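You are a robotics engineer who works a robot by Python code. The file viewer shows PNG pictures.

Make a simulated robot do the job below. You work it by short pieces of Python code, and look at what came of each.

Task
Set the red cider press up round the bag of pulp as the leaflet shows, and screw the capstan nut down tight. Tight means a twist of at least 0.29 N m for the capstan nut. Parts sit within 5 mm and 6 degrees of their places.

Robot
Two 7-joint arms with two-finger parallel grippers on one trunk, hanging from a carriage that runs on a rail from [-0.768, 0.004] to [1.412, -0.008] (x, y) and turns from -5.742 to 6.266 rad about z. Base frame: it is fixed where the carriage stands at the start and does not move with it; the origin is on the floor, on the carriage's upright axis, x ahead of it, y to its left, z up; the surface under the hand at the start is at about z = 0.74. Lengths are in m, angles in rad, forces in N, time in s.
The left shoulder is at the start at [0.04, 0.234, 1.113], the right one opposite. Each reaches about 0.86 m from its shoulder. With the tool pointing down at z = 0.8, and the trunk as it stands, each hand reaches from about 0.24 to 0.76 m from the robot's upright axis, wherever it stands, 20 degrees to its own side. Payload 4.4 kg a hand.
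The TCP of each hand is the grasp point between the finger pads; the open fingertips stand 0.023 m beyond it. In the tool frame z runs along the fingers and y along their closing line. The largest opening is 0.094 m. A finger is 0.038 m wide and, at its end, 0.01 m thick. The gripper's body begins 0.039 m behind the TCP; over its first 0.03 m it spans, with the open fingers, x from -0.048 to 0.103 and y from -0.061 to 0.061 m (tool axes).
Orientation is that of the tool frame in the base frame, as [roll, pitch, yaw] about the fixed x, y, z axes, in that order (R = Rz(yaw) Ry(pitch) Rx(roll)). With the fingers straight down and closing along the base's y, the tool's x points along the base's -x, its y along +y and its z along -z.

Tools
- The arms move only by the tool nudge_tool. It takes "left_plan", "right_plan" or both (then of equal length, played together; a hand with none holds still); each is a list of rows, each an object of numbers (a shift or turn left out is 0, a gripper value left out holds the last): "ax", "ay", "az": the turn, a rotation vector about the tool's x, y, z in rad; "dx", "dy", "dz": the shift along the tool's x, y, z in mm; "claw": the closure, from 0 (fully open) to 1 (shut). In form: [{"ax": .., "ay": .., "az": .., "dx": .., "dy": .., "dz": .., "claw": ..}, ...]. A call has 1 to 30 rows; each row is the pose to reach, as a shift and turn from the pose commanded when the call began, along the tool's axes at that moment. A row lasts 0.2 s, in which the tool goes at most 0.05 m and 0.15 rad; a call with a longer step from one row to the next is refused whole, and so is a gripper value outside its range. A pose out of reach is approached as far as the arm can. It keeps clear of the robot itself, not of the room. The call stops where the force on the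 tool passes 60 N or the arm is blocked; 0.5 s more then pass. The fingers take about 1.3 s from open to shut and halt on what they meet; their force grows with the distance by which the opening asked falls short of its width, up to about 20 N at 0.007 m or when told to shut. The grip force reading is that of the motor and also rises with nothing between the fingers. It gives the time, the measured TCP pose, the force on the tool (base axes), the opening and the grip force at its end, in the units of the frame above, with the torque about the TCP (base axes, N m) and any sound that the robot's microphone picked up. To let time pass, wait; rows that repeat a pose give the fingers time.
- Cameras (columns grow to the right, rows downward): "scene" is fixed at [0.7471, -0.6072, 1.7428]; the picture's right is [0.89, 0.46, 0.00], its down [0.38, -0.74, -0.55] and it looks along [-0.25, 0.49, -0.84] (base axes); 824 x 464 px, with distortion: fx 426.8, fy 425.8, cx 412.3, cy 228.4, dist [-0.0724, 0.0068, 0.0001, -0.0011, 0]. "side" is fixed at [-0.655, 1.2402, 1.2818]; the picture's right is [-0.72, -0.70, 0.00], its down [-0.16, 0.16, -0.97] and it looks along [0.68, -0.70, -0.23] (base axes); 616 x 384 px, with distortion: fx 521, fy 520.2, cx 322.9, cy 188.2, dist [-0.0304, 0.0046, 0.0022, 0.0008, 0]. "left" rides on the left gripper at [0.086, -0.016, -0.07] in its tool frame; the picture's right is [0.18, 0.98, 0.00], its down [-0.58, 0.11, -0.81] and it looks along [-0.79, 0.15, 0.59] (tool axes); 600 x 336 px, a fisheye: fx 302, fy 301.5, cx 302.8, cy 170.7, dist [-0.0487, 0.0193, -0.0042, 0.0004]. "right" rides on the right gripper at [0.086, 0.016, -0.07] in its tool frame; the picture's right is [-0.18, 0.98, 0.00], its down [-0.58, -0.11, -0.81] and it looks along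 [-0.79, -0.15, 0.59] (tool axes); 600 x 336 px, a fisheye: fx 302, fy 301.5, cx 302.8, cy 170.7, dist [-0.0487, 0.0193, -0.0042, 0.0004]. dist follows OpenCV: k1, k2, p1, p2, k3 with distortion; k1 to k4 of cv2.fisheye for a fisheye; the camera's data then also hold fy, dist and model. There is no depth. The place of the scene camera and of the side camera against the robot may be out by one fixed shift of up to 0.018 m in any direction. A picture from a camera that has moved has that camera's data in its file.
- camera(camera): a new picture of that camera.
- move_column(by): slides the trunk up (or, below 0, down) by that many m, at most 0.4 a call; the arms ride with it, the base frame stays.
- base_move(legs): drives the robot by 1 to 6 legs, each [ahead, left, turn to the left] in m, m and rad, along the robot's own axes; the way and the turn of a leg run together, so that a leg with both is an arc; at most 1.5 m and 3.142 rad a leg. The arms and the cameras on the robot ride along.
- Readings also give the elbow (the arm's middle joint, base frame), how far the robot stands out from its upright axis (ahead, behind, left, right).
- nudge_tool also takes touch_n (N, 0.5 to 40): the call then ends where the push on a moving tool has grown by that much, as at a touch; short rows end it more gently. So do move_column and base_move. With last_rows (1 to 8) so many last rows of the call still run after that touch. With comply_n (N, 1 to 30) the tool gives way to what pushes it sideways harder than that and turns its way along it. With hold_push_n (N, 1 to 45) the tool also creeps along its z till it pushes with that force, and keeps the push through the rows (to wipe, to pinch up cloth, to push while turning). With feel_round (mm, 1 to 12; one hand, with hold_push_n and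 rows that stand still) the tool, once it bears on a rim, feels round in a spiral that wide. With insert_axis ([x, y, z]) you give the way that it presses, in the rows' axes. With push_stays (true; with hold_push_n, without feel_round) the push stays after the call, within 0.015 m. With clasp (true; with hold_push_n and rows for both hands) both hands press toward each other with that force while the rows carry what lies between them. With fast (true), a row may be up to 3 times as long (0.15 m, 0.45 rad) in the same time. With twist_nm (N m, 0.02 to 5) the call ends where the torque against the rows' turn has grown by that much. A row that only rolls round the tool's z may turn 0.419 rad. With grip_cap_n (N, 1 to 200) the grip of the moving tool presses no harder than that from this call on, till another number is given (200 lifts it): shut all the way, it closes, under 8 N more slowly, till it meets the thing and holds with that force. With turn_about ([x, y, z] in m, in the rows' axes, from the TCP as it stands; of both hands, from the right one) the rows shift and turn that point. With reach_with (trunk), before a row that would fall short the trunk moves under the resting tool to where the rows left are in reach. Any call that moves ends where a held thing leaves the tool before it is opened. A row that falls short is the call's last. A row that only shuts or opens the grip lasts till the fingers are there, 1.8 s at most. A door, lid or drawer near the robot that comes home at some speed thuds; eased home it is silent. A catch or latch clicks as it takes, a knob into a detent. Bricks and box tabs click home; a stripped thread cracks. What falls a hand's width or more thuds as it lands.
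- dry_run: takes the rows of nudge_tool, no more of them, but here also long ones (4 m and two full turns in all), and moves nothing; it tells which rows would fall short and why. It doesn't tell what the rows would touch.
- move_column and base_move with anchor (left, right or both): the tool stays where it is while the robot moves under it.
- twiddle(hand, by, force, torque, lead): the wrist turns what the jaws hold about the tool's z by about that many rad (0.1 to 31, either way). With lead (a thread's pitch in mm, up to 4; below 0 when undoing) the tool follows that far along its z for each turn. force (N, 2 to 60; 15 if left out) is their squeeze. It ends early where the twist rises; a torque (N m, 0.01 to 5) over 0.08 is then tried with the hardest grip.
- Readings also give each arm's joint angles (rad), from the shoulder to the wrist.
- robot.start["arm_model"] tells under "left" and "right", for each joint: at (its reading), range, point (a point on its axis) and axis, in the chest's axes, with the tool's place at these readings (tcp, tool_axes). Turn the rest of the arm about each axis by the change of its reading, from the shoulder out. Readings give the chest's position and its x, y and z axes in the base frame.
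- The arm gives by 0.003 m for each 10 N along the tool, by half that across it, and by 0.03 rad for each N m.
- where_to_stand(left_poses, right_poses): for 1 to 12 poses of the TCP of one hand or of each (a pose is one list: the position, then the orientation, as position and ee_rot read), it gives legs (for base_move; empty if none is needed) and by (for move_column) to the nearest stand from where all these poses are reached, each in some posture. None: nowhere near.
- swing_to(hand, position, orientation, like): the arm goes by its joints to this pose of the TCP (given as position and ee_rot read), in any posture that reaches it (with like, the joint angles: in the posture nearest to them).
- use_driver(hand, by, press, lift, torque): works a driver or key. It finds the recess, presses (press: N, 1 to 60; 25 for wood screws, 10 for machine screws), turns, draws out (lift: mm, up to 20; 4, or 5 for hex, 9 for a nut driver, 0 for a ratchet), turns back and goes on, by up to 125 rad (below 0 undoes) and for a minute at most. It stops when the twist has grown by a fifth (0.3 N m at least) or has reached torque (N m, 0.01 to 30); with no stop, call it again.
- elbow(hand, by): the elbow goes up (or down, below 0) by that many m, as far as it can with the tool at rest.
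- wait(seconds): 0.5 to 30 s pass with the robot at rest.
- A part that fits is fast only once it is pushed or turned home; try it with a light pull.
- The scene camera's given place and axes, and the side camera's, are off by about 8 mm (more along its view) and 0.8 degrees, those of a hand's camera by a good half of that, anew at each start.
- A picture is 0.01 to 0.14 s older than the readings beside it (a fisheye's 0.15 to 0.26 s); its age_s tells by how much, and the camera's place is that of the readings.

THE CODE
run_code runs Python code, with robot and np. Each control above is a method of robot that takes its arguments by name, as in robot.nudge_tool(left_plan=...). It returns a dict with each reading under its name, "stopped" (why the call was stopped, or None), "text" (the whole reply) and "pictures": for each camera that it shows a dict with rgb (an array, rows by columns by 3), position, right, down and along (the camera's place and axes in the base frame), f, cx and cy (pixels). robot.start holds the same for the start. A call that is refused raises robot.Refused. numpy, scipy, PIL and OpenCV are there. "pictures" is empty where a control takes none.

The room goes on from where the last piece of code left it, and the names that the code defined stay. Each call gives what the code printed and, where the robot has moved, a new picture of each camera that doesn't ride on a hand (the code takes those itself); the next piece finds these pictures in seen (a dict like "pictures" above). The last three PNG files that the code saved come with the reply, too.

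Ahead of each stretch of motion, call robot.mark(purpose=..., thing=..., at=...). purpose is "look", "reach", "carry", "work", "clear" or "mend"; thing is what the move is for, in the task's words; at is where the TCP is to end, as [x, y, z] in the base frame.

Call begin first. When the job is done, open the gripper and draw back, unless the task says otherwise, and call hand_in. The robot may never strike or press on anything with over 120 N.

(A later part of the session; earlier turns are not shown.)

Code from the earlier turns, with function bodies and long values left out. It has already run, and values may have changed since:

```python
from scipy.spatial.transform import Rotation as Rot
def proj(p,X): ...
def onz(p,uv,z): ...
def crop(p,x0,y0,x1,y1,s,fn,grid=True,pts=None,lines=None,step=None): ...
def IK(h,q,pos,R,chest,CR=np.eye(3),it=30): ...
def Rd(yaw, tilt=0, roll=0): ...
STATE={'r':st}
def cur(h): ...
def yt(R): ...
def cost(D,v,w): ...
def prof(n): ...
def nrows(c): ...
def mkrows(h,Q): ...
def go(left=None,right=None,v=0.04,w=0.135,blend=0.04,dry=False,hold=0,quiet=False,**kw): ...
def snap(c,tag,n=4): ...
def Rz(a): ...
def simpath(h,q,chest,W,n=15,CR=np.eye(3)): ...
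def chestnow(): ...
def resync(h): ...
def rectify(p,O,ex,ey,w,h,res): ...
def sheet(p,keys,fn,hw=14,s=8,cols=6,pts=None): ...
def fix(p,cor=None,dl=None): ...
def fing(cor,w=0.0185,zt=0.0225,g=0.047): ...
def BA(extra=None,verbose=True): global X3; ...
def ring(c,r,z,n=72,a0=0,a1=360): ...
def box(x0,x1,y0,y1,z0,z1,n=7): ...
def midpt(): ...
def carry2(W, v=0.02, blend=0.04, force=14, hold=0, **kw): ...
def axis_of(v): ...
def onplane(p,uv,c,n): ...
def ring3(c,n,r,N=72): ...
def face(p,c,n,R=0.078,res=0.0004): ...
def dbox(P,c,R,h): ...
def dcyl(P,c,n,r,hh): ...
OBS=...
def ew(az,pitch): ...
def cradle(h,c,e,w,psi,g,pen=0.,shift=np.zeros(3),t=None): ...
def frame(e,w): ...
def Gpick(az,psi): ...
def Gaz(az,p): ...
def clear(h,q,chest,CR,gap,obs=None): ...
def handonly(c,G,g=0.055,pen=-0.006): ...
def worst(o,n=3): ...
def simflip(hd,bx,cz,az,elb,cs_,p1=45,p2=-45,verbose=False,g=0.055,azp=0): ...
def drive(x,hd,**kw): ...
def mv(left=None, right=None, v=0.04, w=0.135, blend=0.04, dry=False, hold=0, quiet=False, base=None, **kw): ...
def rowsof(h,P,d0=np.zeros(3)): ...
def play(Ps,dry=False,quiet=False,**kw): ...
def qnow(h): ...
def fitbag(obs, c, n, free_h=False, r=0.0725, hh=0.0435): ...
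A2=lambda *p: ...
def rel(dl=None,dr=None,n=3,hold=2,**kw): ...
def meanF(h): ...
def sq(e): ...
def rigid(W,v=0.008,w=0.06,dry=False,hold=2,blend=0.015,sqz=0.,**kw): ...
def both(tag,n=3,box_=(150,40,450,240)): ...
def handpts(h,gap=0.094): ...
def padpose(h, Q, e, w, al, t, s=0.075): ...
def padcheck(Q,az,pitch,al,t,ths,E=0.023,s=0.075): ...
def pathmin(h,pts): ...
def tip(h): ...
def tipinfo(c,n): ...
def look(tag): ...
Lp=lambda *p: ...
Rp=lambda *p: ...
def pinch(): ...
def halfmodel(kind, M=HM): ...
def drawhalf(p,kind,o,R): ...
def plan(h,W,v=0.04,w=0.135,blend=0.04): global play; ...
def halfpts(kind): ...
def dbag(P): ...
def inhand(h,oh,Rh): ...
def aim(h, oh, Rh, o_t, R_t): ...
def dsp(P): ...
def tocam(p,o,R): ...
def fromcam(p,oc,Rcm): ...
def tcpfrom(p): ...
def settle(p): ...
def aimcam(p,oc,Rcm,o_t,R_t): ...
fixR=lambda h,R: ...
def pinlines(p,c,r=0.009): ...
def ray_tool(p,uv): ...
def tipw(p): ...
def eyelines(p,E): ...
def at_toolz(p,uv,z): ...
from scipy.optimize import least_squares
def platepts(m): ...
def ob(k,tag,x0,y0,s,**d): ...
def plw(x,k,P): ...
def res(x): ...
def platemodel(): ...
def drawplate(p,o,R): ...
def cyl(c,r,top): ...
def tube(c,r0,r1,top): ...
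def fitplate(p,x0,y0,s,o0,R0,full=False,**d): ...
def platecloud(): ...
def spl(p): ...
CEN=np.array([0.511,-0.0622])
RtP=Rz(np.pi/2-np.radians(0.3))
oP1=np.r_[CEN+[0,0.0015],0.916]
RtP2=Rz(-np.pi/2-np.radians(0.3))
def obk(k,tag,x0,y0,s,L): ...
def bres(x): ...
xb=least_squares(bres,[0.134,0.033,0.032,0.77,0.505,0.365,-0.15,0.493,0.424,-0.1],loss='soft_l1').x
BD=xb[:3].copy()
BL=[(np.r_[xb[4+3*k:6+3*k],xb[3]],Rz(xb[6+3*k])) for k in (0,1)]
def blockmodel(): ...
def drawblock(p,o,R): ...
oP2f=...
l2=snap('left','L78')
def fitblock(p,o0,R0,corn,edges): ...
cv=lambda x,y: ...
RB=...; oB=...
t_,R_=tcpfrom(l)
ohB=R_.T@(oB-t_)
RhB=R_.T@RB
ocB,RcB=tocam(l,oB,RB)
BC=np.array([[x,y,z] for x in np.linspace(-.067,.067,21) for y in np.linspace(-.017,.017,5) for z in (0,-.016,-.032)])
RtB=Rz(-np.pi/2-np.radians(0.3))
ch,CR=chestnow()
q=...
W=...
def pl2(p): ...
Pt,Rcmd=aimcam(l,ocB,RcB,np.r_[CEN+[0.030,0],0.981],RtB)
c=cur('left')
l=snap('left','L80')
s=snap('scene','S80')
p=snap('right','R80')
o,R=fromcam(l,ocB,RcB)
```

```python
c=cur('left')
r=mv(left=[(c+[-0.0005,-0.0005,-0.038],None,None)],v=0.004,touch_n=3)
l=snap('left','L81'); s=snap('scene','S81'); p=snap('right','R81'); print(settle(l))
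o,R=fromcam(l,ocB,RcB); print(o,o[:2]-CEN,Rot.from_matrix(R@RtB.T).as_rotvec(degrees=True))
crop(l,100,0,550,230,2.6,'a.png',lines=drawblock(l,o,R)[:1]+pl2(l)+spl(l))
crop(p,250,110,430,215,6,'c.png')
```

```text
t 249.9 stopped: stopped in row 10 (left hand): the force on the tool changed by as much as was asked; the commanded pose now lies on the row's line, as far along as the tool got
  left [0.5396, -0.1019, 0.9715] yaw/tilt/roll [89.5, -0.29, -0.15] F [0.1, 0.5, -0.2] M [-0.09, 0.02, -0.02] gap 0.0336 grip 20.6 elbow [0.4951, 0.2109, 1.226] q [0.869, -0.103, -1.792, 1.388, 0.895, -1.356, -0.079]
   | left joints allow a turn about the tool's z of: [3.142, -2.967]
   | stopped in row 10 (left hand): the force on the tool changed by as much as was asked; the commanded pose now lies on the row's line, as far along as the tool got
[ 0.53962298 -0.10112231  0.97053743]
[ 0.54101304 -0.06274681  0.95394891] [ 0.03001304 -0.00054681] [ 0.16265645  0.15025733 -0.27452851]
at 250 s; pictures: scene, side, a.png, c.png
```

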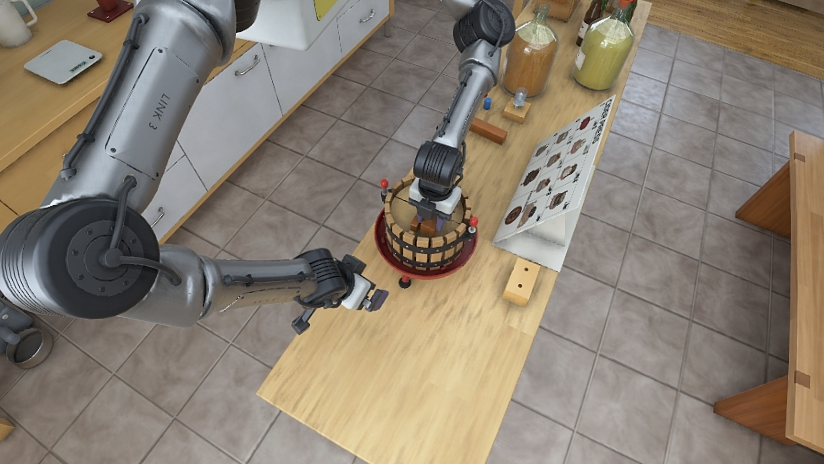

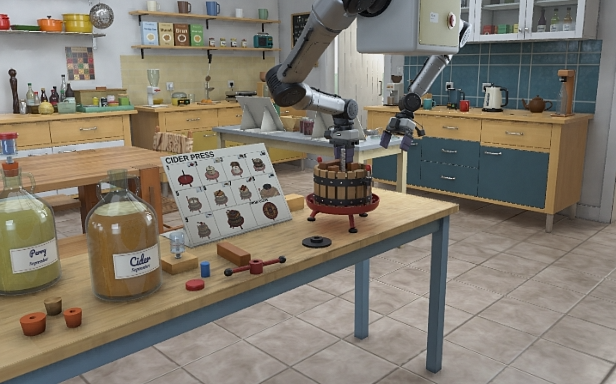

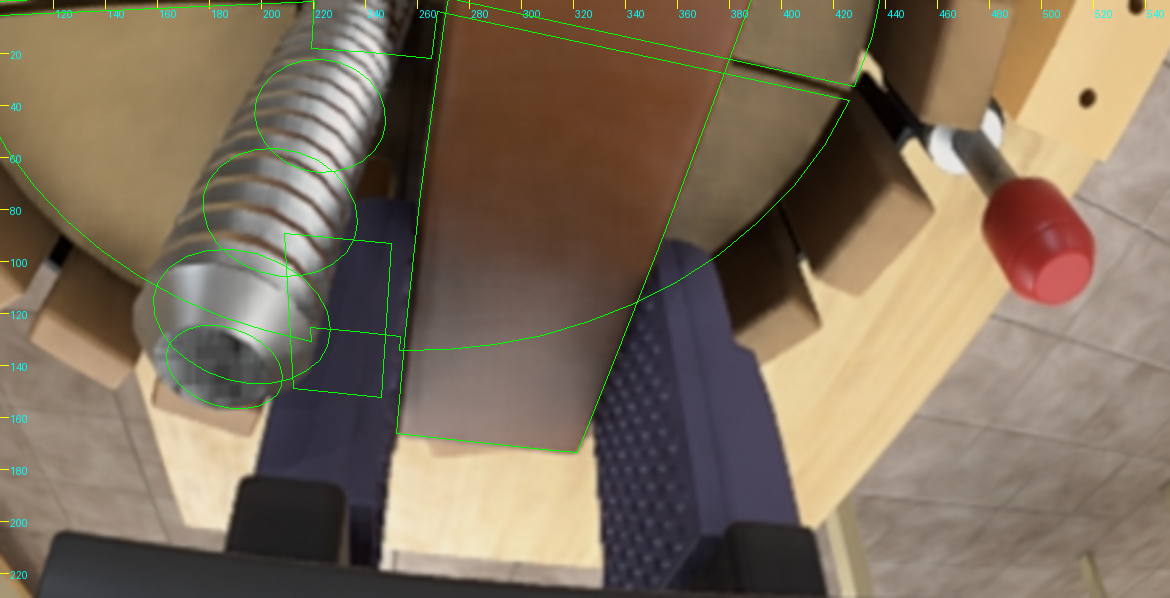

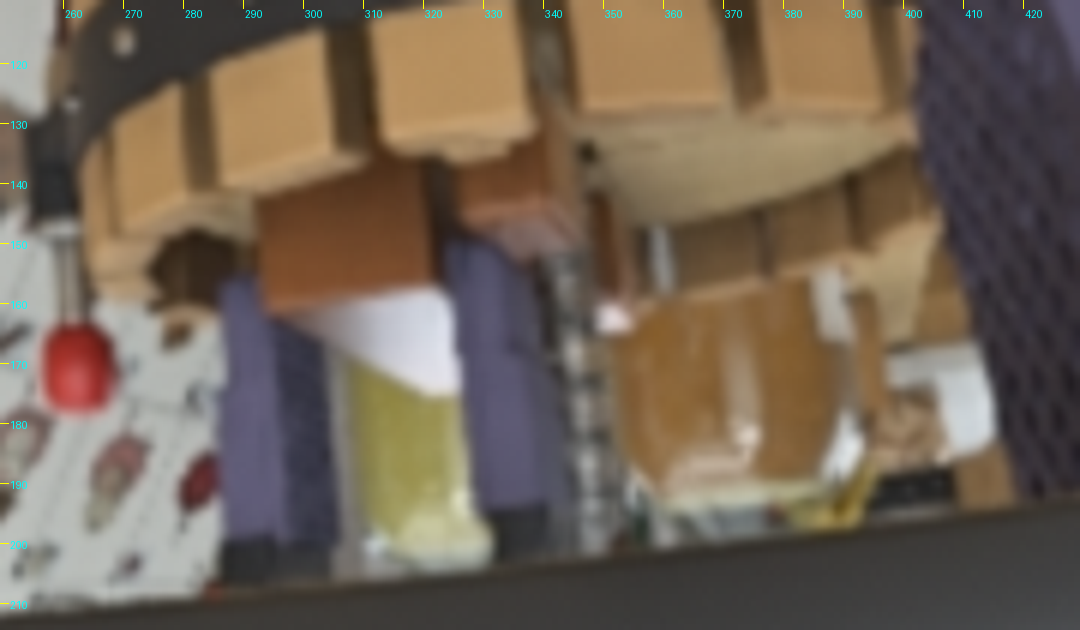

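```python
c=cur('left')
r=mv(left=[(c+[-0.002,0.0003,0.0003],None,None)],v=0.004,hold=1,quiet=True)
robot.mark(purpose="clear",thing="first block",at=[0.54,-0.10,1.03])
r=mv(left=[(cur('left'),None,0.57)],hold=4); print(r['text'][-300:])
l=snap('left','L82'); p=snap('right','R82'); print(settle(l))
oB1=np.r_[CEN+[0.028,0],0.9168+0.032]
crop(l,100,0,550,230,2.6,'a.png',lines=drawblock(l,oB1,RtB)[:1]+spl(l))
crop(p,250,110,430,215,6,'c.png')
```

```text
t 251.9 stopped: None
  left [0.538, -0.1008, 0.9738] yaw/tilt/roll [89.5, -0.29, -0.15] F [0.1, 0.4, 0.2] M [-0.01, 0.01, 0.02] gap 0.0405 grip 0.1 elbow [0.4965, 0.2121, 1.2248] q [0.867, -0.099, -1.794, 1.4, 0.892, -1.361, -0.07]
   | left_mean force: [0.15, 0.15, -0.37]
   | right_mean force: [0.1, 0.28, 0.12]
   | left joints allow a turn about the tool's z of: [3.142, -2.967]
ow a turn about the tool's z of: [3.142, -2.967]
trunk travel left (down, up): [-0.605, 0.165]
robot x, y, heading: [0.2039, -0.0008, 0.151]
stands out: [0.397, 0.094, 0.297, 0.673]
chest position: [0.2055, -0.0012, 1.4679]
chest axes: [[0.9891, 0.1471, 0.0], [-0.1471, 0.9891, 0.0], [0.0, 0.0, 1.0]]
[ 0.53852329 -0.10026441  0.9718886 ]
at 252 s; pictures: scene, side, a.png, c.png
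```

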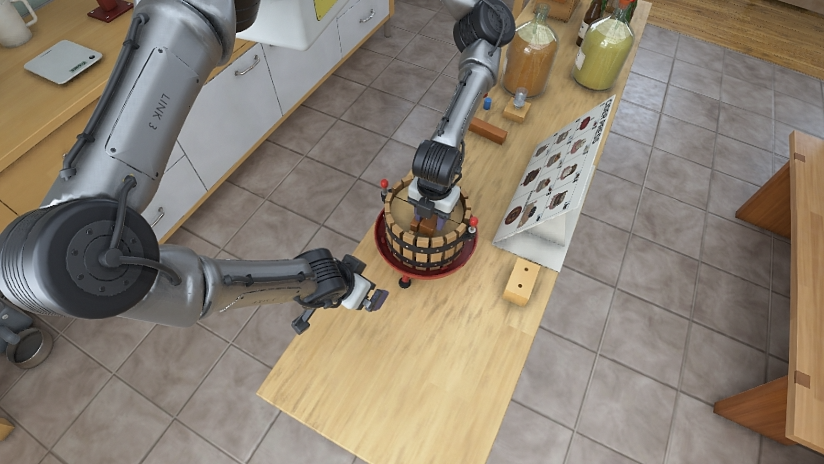

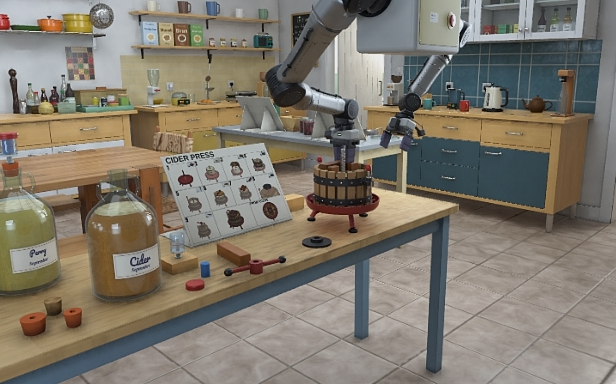

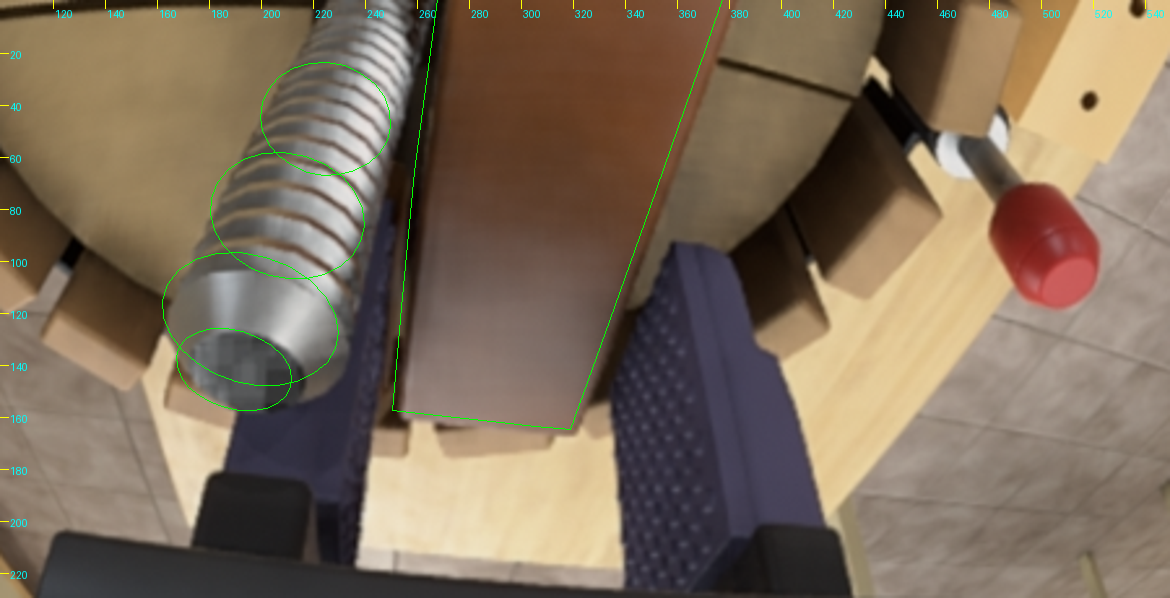

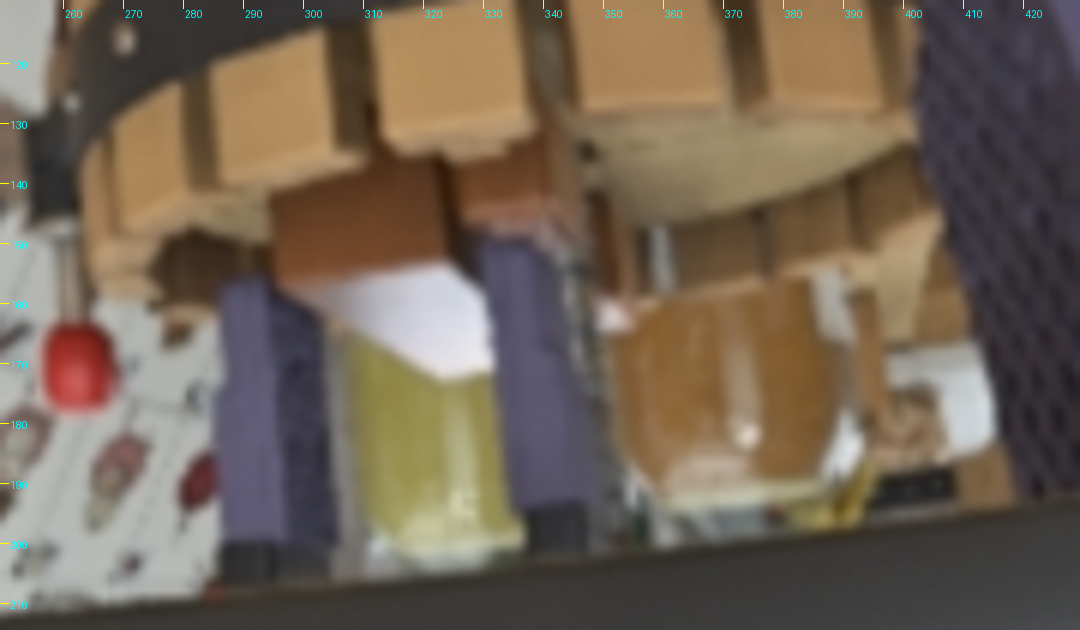

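```python
ab2=np.degrees(xb[9]); oB2=BL[1][0]+BL[1][1]@[0.003,0.0018,0]; gB2=oB2+BL[1][1]@[0.0378,0,0.016]
robot.mark(purpose="reach",thing="second block",at=[float(x) for x in gB2])
c=cur('left')
W=[(c+[0.004,0,0.075],None,None),(np.array([0.545,0.10,1.04]),Rd(110),0.5),(gB2+[0,0,0.11],fixR('left',Rd(ab2+180)),0.5),(gB2+[0,0,0.035],None,0.5)]
q=qnow('left'); ch,CR=chestnow()
print(min(min(clear('left',(q:=IK('left',q,Pp,R,ch,CR)[0]),ch,CR,0.04)[k] for k in ('lH-spindle','lH-leaflet','lA-leaflet','lH-airlock','lA-airlock','lA-jug')) for Pp,R,cl in plan('left',W)[1:]))
r=mv(left=W,v=0.04,blend=0.02,hold=3)
l=snap('left','L83'); s=snap('scene','S83'); print(settle(l))
crop(l,180,0,440,200,4.5,'a.png',lines=drawblock(l,oB2,BL[1][1])[:1])
crop(s,350,160,510,310,7,'b.png',lines=drawblock(s,oB1,RtB)[:1])
```

```text
0.010507095521692867
t 256.6 stopped: None
  left [0.527, 0.4209, 0.8183] yaw/tilt/roll [173.32, 0.11, -0.89] F [-0.4, 0.0, 0.3] M [0.01, -0.01, -0.01] gap 0.0465 grip 0.1 elbow [0.3299, 0.5018, 1.231] q [0.583, 0.794, -1.52, 1.225, 1.035, -0.742, 0.382]
   | left_mean force: [0.08, -0.11, -0.22]
   | right_mean force: [-0.14, -0.01, -0.3]
   | left joints allow a turn about the tool's z of: [3.665, -4.014]
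[0.52728893 0.42085993 0.81834186]
at 257 s; pictures: scene, side, a.png, b.png
```

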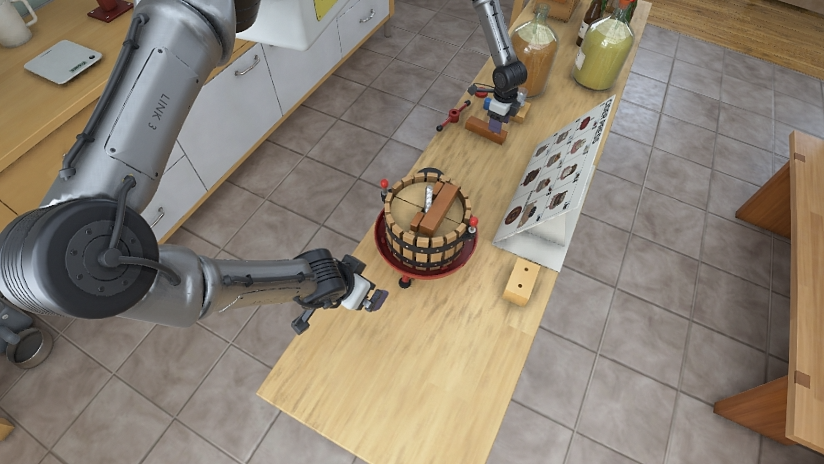

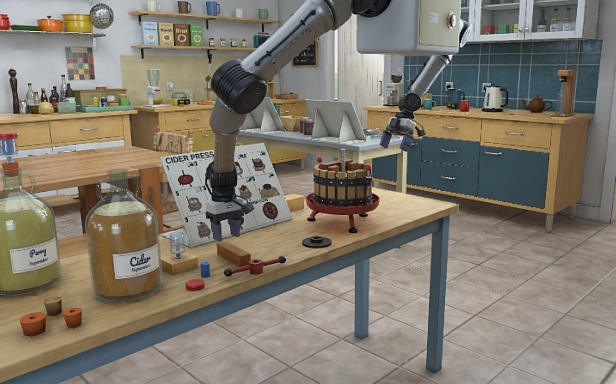

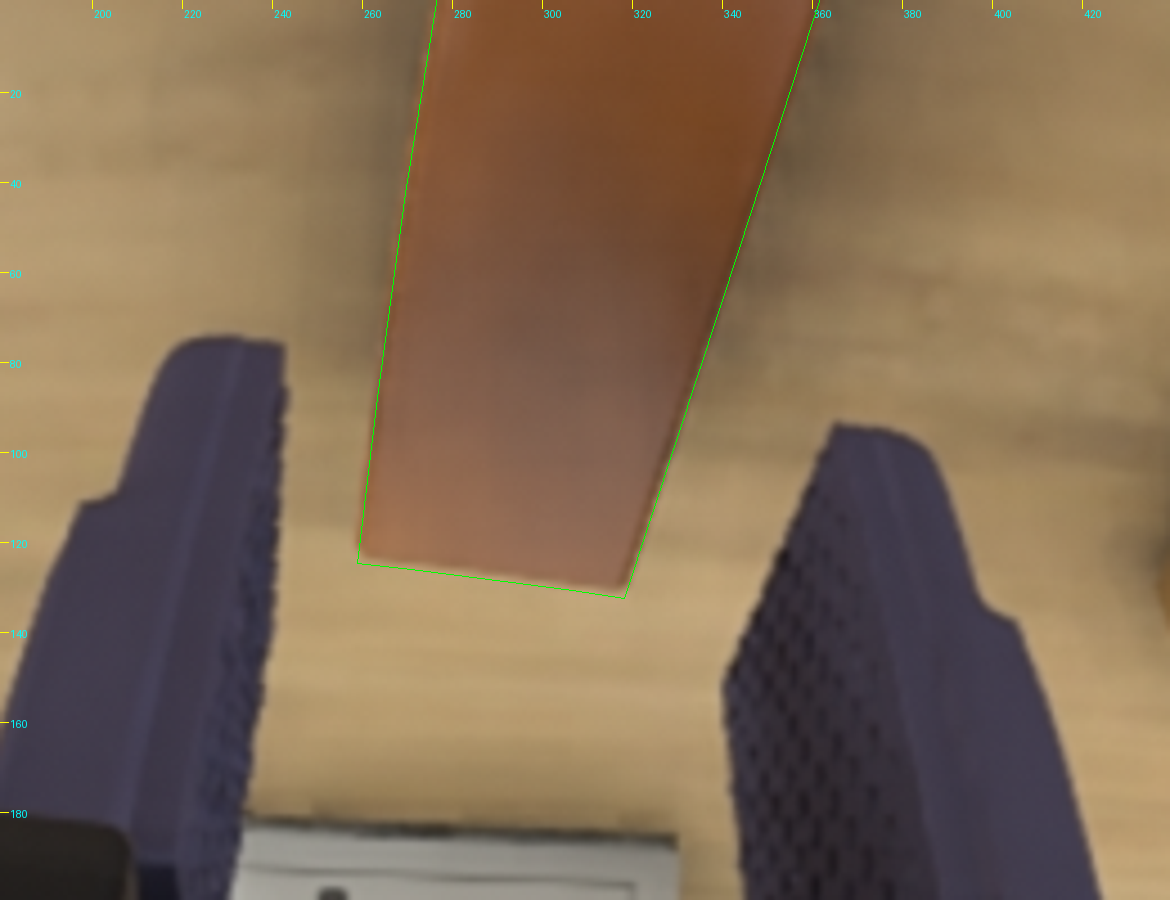

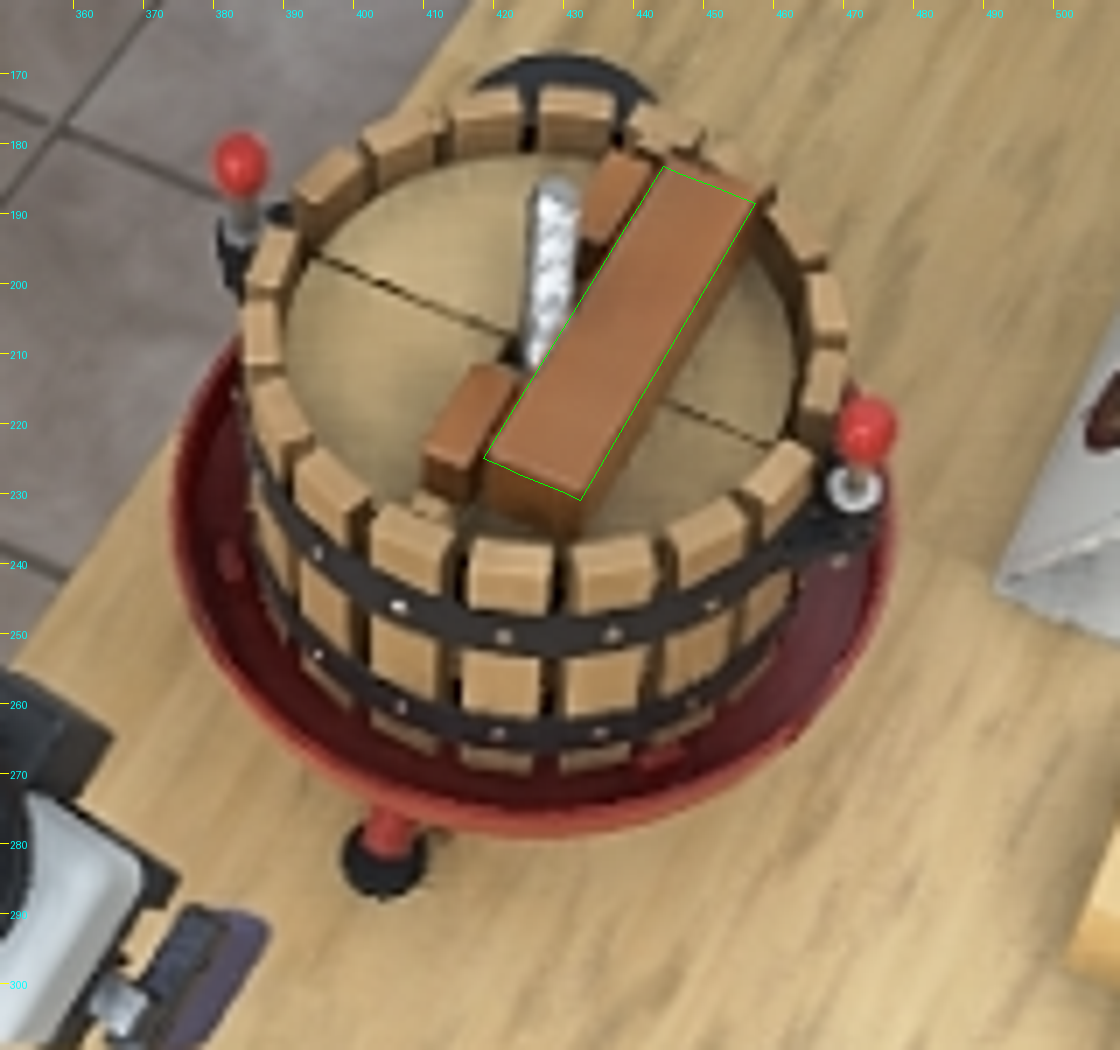

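```python
g=gB2+BL[1][1]@[-0.001,-0.0008,0.0005]
r=mv(left=[(g+[0,0,0.016],fixR('left',Rd(ab2+180)),None),(g,None,0.54)],v=0.01,blend=0.008,hold=3,touch_n=3)
l=snap('left','L84'); print(settle(l),g,tcpfrom(l)[0])
crop(l,180,0,440,200,4.5,'a.png',lines=drawblock(l,oB2,BL[1][1])[:1])
```

```text
t 258.9 stopped: None
  left [0.5332, 0.4206, 0.7866] yaw/tilt/roll [173.38, -0.0, 0.21] F [-0.9, -0.6, -0.5] M [0.0, -0.06, 0.01] gap 0.043 grip 0.1 elbow [0.3403, 0.4739, 1.2102] q [0.56, 0.698, -1.515, 1.049, 1.066, -0.695, 0.305]
   | left_mean force: [-0.19, -0.13, -0.05]
   | right_mean force: [0.14, 0.16, -0.11]
   | left joints allow a turn about the tool's z of: [3.491, -4.538]
[0.53331454 0.42091225 0.78573893] [0.53256634 0.42067939 0.78589325] [0.53342909 0.4212245  0.78487786]
at 259 s; pictures: scene, side, a.png
```

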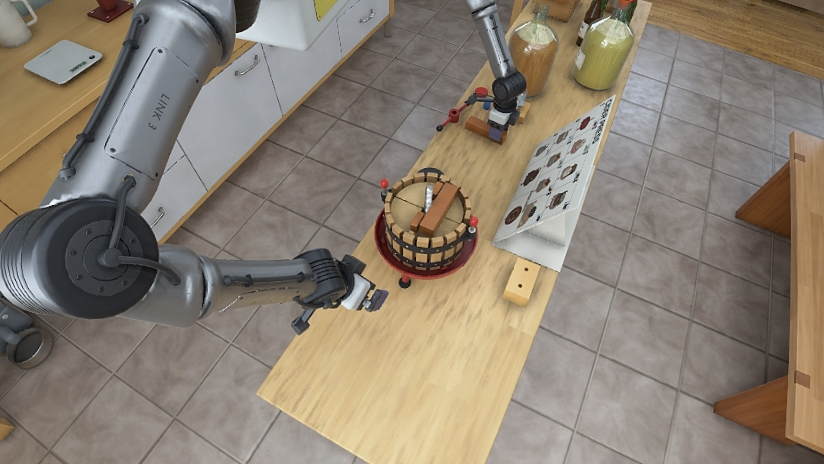

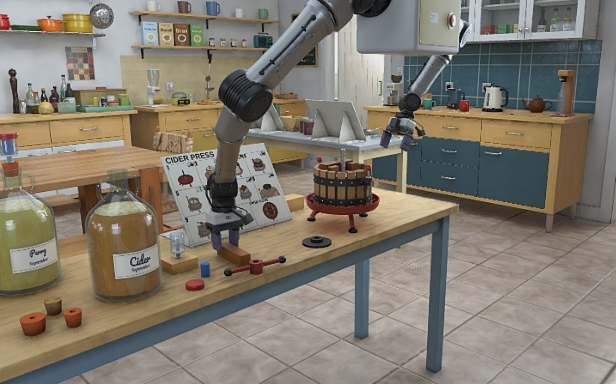

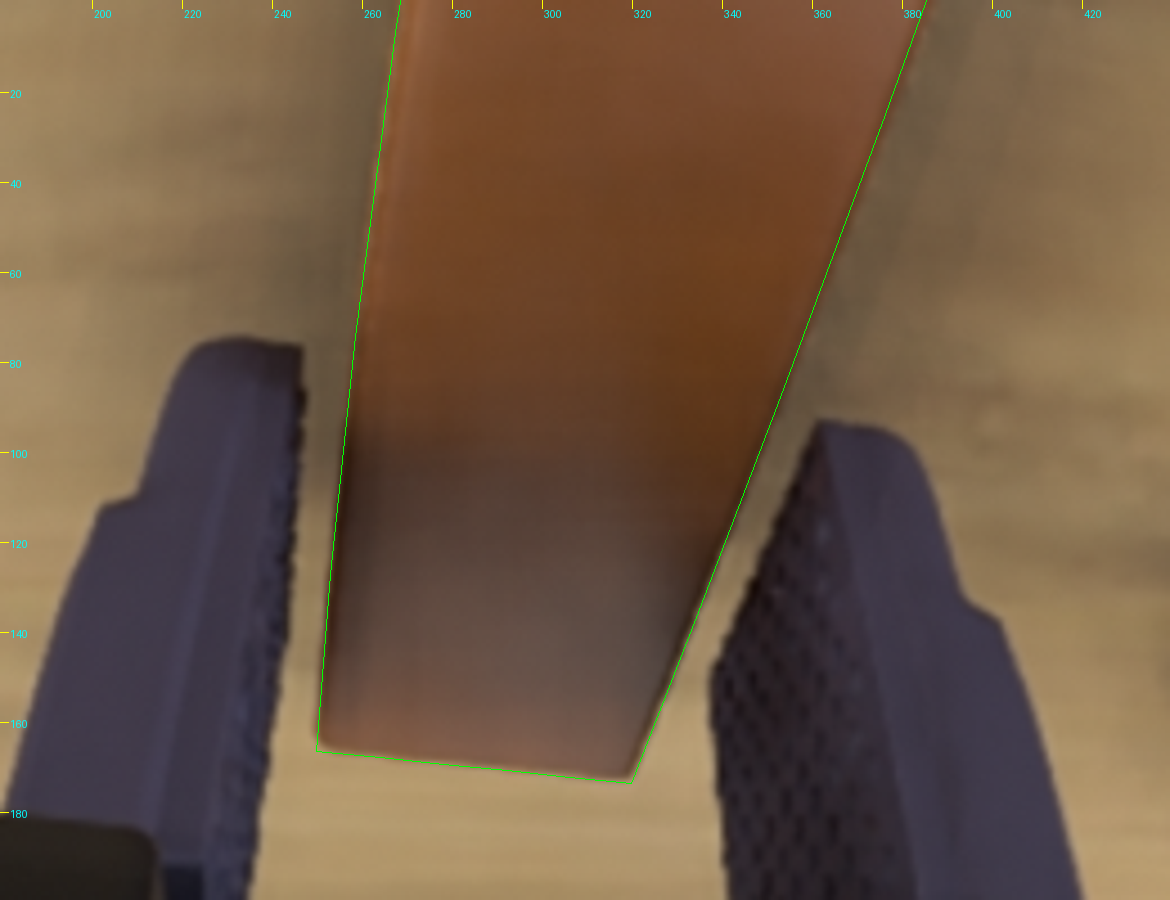

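```python
r=mv(left=[(cur('left'),None,1.0)],hold=5)
l=snap('left','L85'); print(settle(l))
ocB2,RcB2=ocB.copy(),RcB.copy()
crop(l,200,0,420,220,4,'b.png',lines=drawblock(l,*fromcam(l,ocB2,RcB2))[:1])
Pt,Rcmd=aimcam(l,ocB2,RcB2,np.r_[CEN+[-0.028-0.022,0],0.992],RtB); print(Pt)
c=cur('left')
W=[(c+[0,0,0.06],None,None),(np.array([0.48,0.23,0.99]),Rd(130),None),(Pt+[-0.008,0.12,0.012],Rcmd,None),(Pt+[-0.008,0.03,0.004],None,None),(Pt+[-0.002,0,0],None,None)]
OBS.pop('block2',None); OBS['blockA']=lambda P:dbox(P,np.r_[CEN+[0.0285,0],0.934],np.eye(3),np.array([.017,.067,.017]))
q=qnow('left'); ch,CR=chestnow(); lo=1
for Pp,R,cl in plan('left',W,v=0.03,w=0.12,blend=0.03):
    q,e=IK('left',q,Pp,R,ch,CR); Hp=Pp+(ohB+BC@RhB.T)@R.T
    a_=worst({k:OBS[k](Hp).min() for k in ('basket','spindle','pinB','nut','blockA')},1); b_=worst(clear('left',q,ch,CR,0.034),1); lo=min(lo,a_[0][1],b_[0][1]); print(Pp.round(3),a_,b_)
rr=mv(left=W,dry=True)
if rr['text'].startswith('every row') and lo>0.012 and 0.032<STATE['r']['left_finger_gap']<0.035:
    robot.mark(purpose="carry",thing="second block",at=[0.483,-0.101,0.97])
    r=mv(left=W,v=0.03,w=0.12,blend=0.03,hold=3)
    l=snap('left','L86'); s=snap('scene','S86'); p=snap('right','R86'); print(settle(l))
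    o,R=fromcam(l,ocB2,RcB2); print(o,o[:2]-CEN,Rot.from_matrix(R@RtB.T).as_rotvec(degrees=True))
    crop(l,100,0,550,230,2.6,'a.png',lines=drawblock(l,o,R)[:1]+pl2(l)+spl(l)+drawblock(l,oB1,RtB)[:1])
```

```text
t 260.7 stopped: None
  left [0.5333, 0.4206, 0.7867] yaw/tilt/roll [173.38, -0.0, 0.21] F [0.2, -1.0, -0.1] M [0.02, -0.05, -0.01] gap 0.0335 grip 19.8 elbow [0.3403, 0.4739, 1.2102] q [0.562, 0.698, -1.515, 1.049, 1.066, -0.695, 0.305]
   | left_mean force: [0.11, -0.05, 0.3]
   | right_mean force: [0.05, 0.01, -0.01]
   | left joints allow a turn about the tool's z of: [3.491, -4.538]
[0.53342071 0.42091003 0.78584645]
[ 0.45965115 -0.10006955  1.00858278]
[0.533 0.421 0.796] [('nut', 0.038)] [('lH-table', 0.034)]
[0.533 0.421 0.819] [('nut', 0.038)] [('lH-table', 0.056)]
[0.531 0.413 0.847] [('nut', 0.049)] [('lH-airlock', 0.08)]
[0.525 0.392 0.868] [('nut', 0.063)] [('lH-table', 0.105)]
[0.519 0.369 0.885] [('nut', 0.077)] [('lH-table', 0.123)]
[0.512 0.345 0.903] [('nut', 0.092)] [('lH-table', 0.141)]
[0.506 0.322 0.92 ] [('nut', 0.109)] [('lH-table', 0.158)]
[0.499 0.299 0.938] [('nut', 0.125)] [('lH-table', 0.176)]
[0.493 0.275 0.956] [('nut', 0.143)] [('lH-basket', 0.18)]
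[0.486 0.252 0.973] [('nut', 0.162)] [('lH-basket', 0.168)]
[0.48  0.227 0.987] [('basket', 0.154)] [('lH-basket', 0.158)]
[0.476 0.198 0.995] [('basket', 0.126)] [('lH-basket', 0.135)]
[0.472 0.169 0.999] [('basket', 0.099)] [('lH-basket', 0.112)]
[0.468 0.139 1.003] [('basket', 0.073)] [('lH-basket', 0.091)]
[0.464 0.11  1.007] [('basket', 0.051)] [('lH-basket', 0.074)]
[0.46  0.081 1.012] [('basket', 0.032)] [('lH-basket', 0.058)]
[0.456 0.051 1.016] [('basket', 0.031)] [('lH-basket', 0.055)]
[0.453 0.022 1.019] [('basket', 0.033)] [('lH-handle1', 0.057)]
[ 0.452 -0.008  1.018] [('basket', 0.033)] [('lH-spindle', 0.037)]
[ 0.452 -0.038  1.015] [('pinB', 0.028)] [('lH-spindle', 0.022)]
[ 0.453 -0.068  1.013] [('basket', 0.028)] [('lH-spindle', 0.02)]
[ 0.456 -0.09   1.01 ] [('basket', 0.025)] [('lH-spindle', 0.018)]
[ 0.458 -0.1    1.009] [('basket', 0.023)] [('lH-spindle', 0.021)]
18 rows: every row is in reach
t 266.0 stopped: None
  left [0.462, -0.1006, 1.011] yaw/tilt/roll [89.95, 0.06, 0.55] F [0.0, -0.2, -1.1] M [-0.07, 0.05, 0.02] gap 0.0335 grip 19.1 elbow [0.4782, 0.2236, 1.2035] q [0.805, -0.056, -1.785, 1.688, 0.785, -1.539, 0.126]
   | left_mean force: [0.0, 0.06, -0.84]
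   | right_mean force: [-0.07, 0.2, 0.01]
   | left joints allow a turn about the tool's z of: [3.491, -3.142]
[ 0.46190733 -0.10044361  1.00950237]
[ 0.46309049 -0.06273877  0.99225291] [-0.04790951 -0.00053877] [-0.05404752 -0.58630939  0.1730022 ]
at 266 s; pictures: scene, side, b.png, a.png
```

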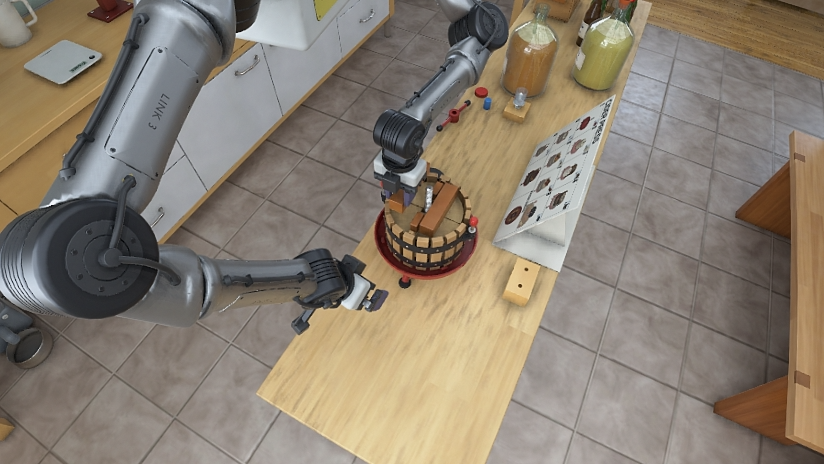

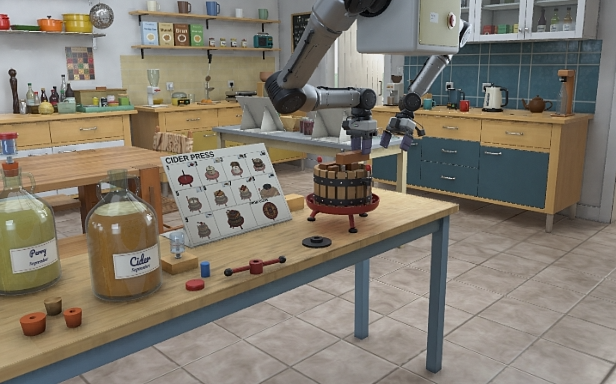

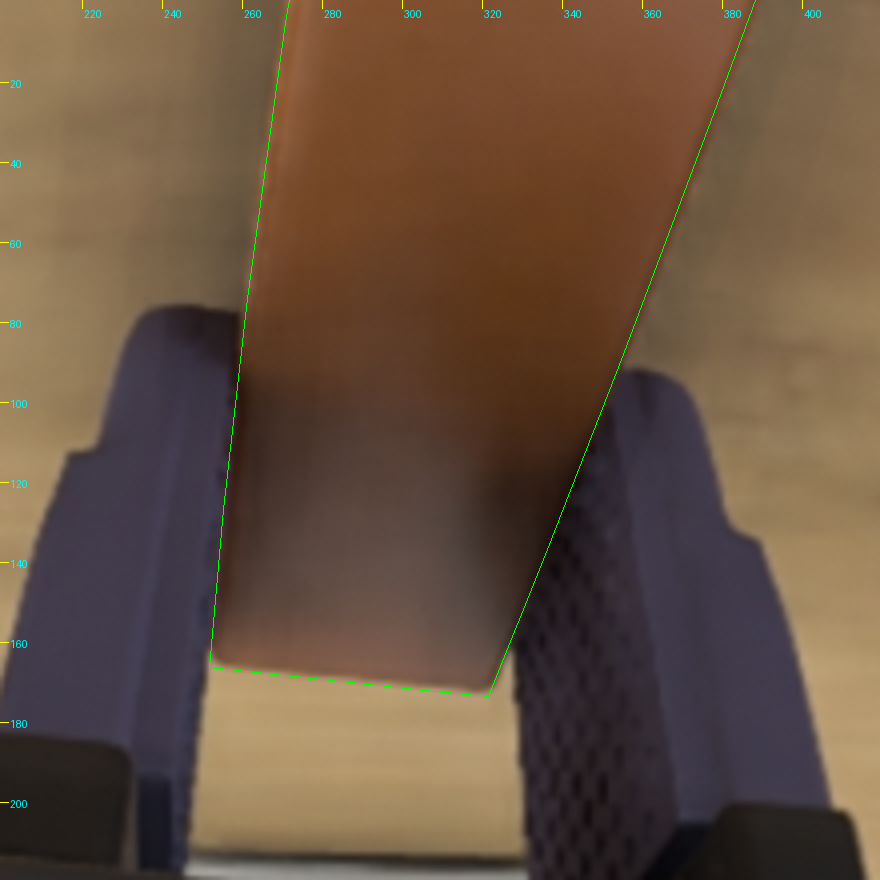

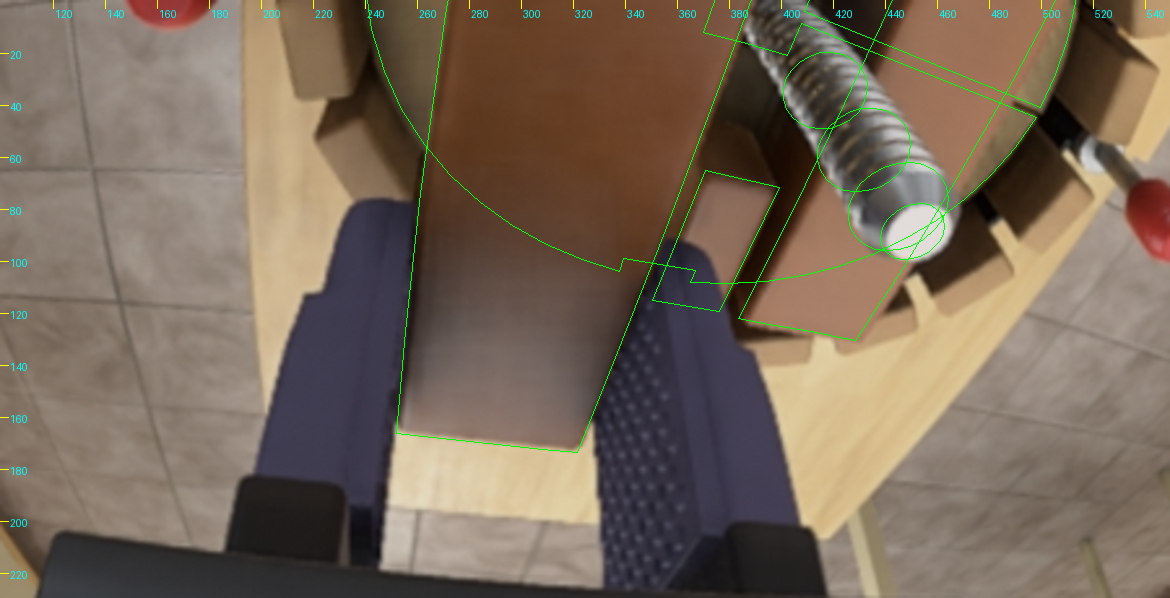

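```python
Pt,Rcmd=aimcam(l,ocB2,RcB2,np.r_[CEN+[-0.0295,0],0.983],RtB); c=cur('left'); print(Pt-c)
r=mv(left=[(Pt,Rcmd,None)],v=0.008,hold=3,touch_n=3)
l=snap('left','L87'); p=snap('right','R87'); print(settle(l))
o,R=fromcam(l,ocB2,RcB2); print(o,o[:2]-CEN,Rot.from_matrix(R@RtB.T).as_rotvec(degrees=True))
crop(l,100,0,550,230,2.6,'a.png',lines=drawblock(l,o,R)[:1]+spl(l)+drawblock(l,oB1,RtB)[:1])
crop(p,250,110,430,215,6,'c.png',lines=drawblock(p,o,R)+drawblock(p,oB1,RtB)[:1]+pl2(p)[2::3])
```

```text
[ 0.01845719  0.0005277  -0.00927552]
t 267.7 stopped: None
  left [0.48, -0.0986, 1.0012] yaw/tilt/roll [89.44, -0.11, -0.38] F [0.5, -0.1, -1.5] M [-0.08, 0.01, -0.02] gap 0.0335 grip 20.3 elbow [0.4843, 0.2235, 1.2065] q [0.813, -0.054, -1.772, 1.628, 0.812, -1.504, 0.061]
   | left_mean force: [0.27, -0.09, -1.14]
   | right_mean force: [-0.05, -0.3, -0.09]
   | left joints allow a turn about the tool's z of: [3.491, -3.142]
[ 0.47987108 -0.09846625  1.0003807 ]
[ 0.48111233 -0.060775    0.9838391 ] [-0.02988767  0.001425  ] [ 0.01942606  0.25625083 -0.32396468]
at 268 s; pictures: scene, side, a.png, c.png
```

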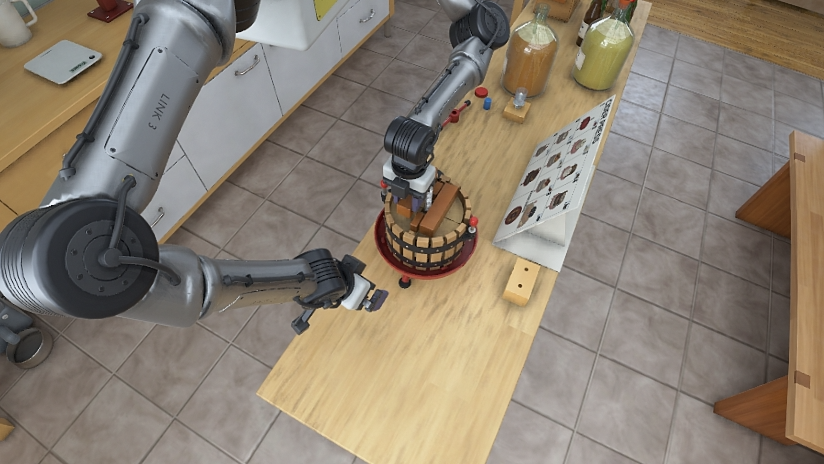

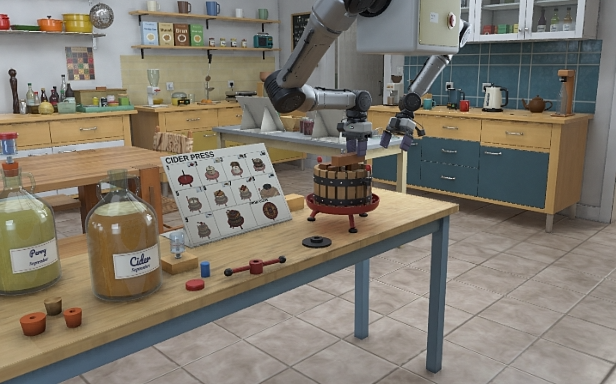

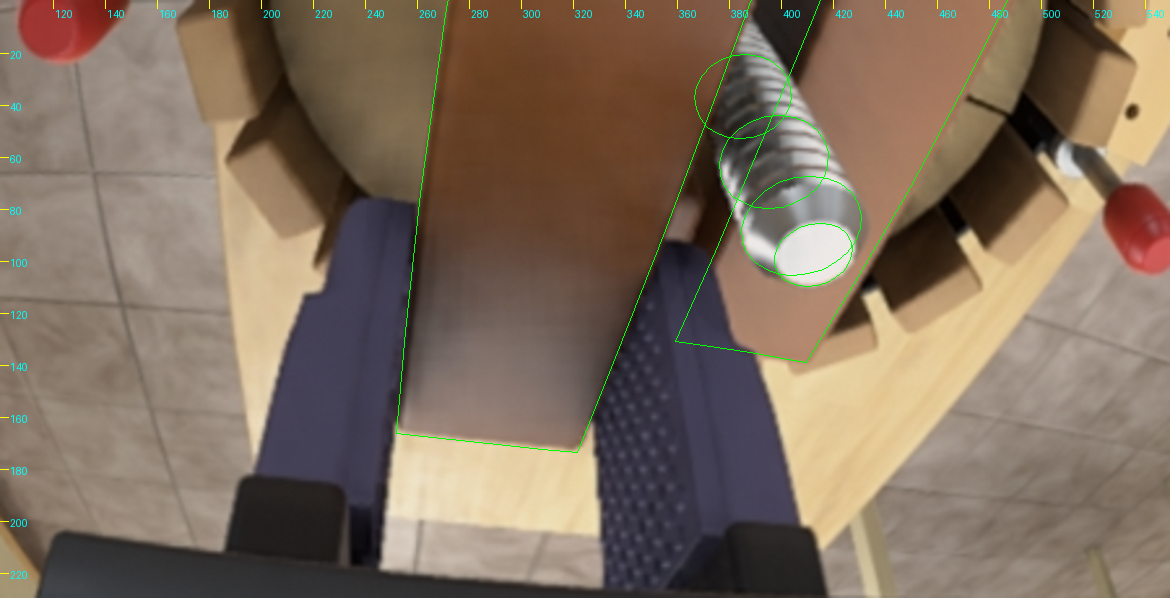

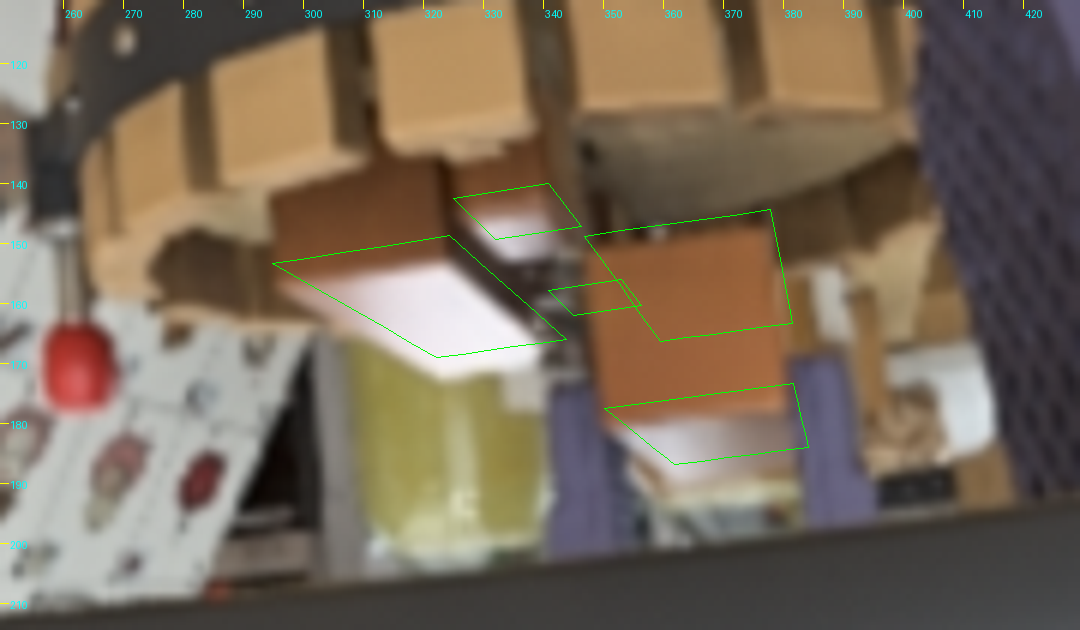

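```python
c=cur('left')
r=mv(left=[(c+[0.0003,-0.0008,-0.036],None,None)],v=0.004,touch_n=3)
l=snap('left','L88'); p=snap('right','R88'); print(settle(l))
o,R=fromcam(l,ocB2,RcB2); print(o,o[:2]-CEN,Rot.from_matrix(R@RtB.T).as_rotvec(degrees=True))
crop(l,100,0,550,230,2.6,'a.png',lines=drawblock(l,o,R)[:1]+spl(l)+drawblock(l,oB1,RtB)[:1])
crop(p,250,110,430,215,6,'c.png')
```

```text
t 270.4 stopped: stopped in row 11 (left hand): the force on the tool changed by as much as was asked; the commanded pose now lies on the row's line, as far along as the tool got
  left [0.4808, -0.0994, 0.9722] yaw/tilt/roll [89.44, -0.11, -0.26] F [0.2, 0.8, 0.7] M [-0.08, -0.04, -0.01] gap 0.0335 grip 19.4 elbow [0.4726, 0.2219, 1.1969] q [0.778, -0.061, -1.794, 1.548, 0.78, -1.443, 0.028]
   | left joints allow a turn about the tool's z of: [3.316, -3.142]
   | stopped in row 11 (left hand): the force on the tool changed by as much as was asked; the commanded pose now lies on the row's line, as far along as the tool got
[ 0.4808698  -0.09874902  0.97108222]
[ 0.48232652 -0.06057725  0.95415618] [-0.02867348  0.00162275] [-0.11238902  0.2365319  -0.34168783]
at 270 s; pictures: scene, side, a.png, c.png
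```

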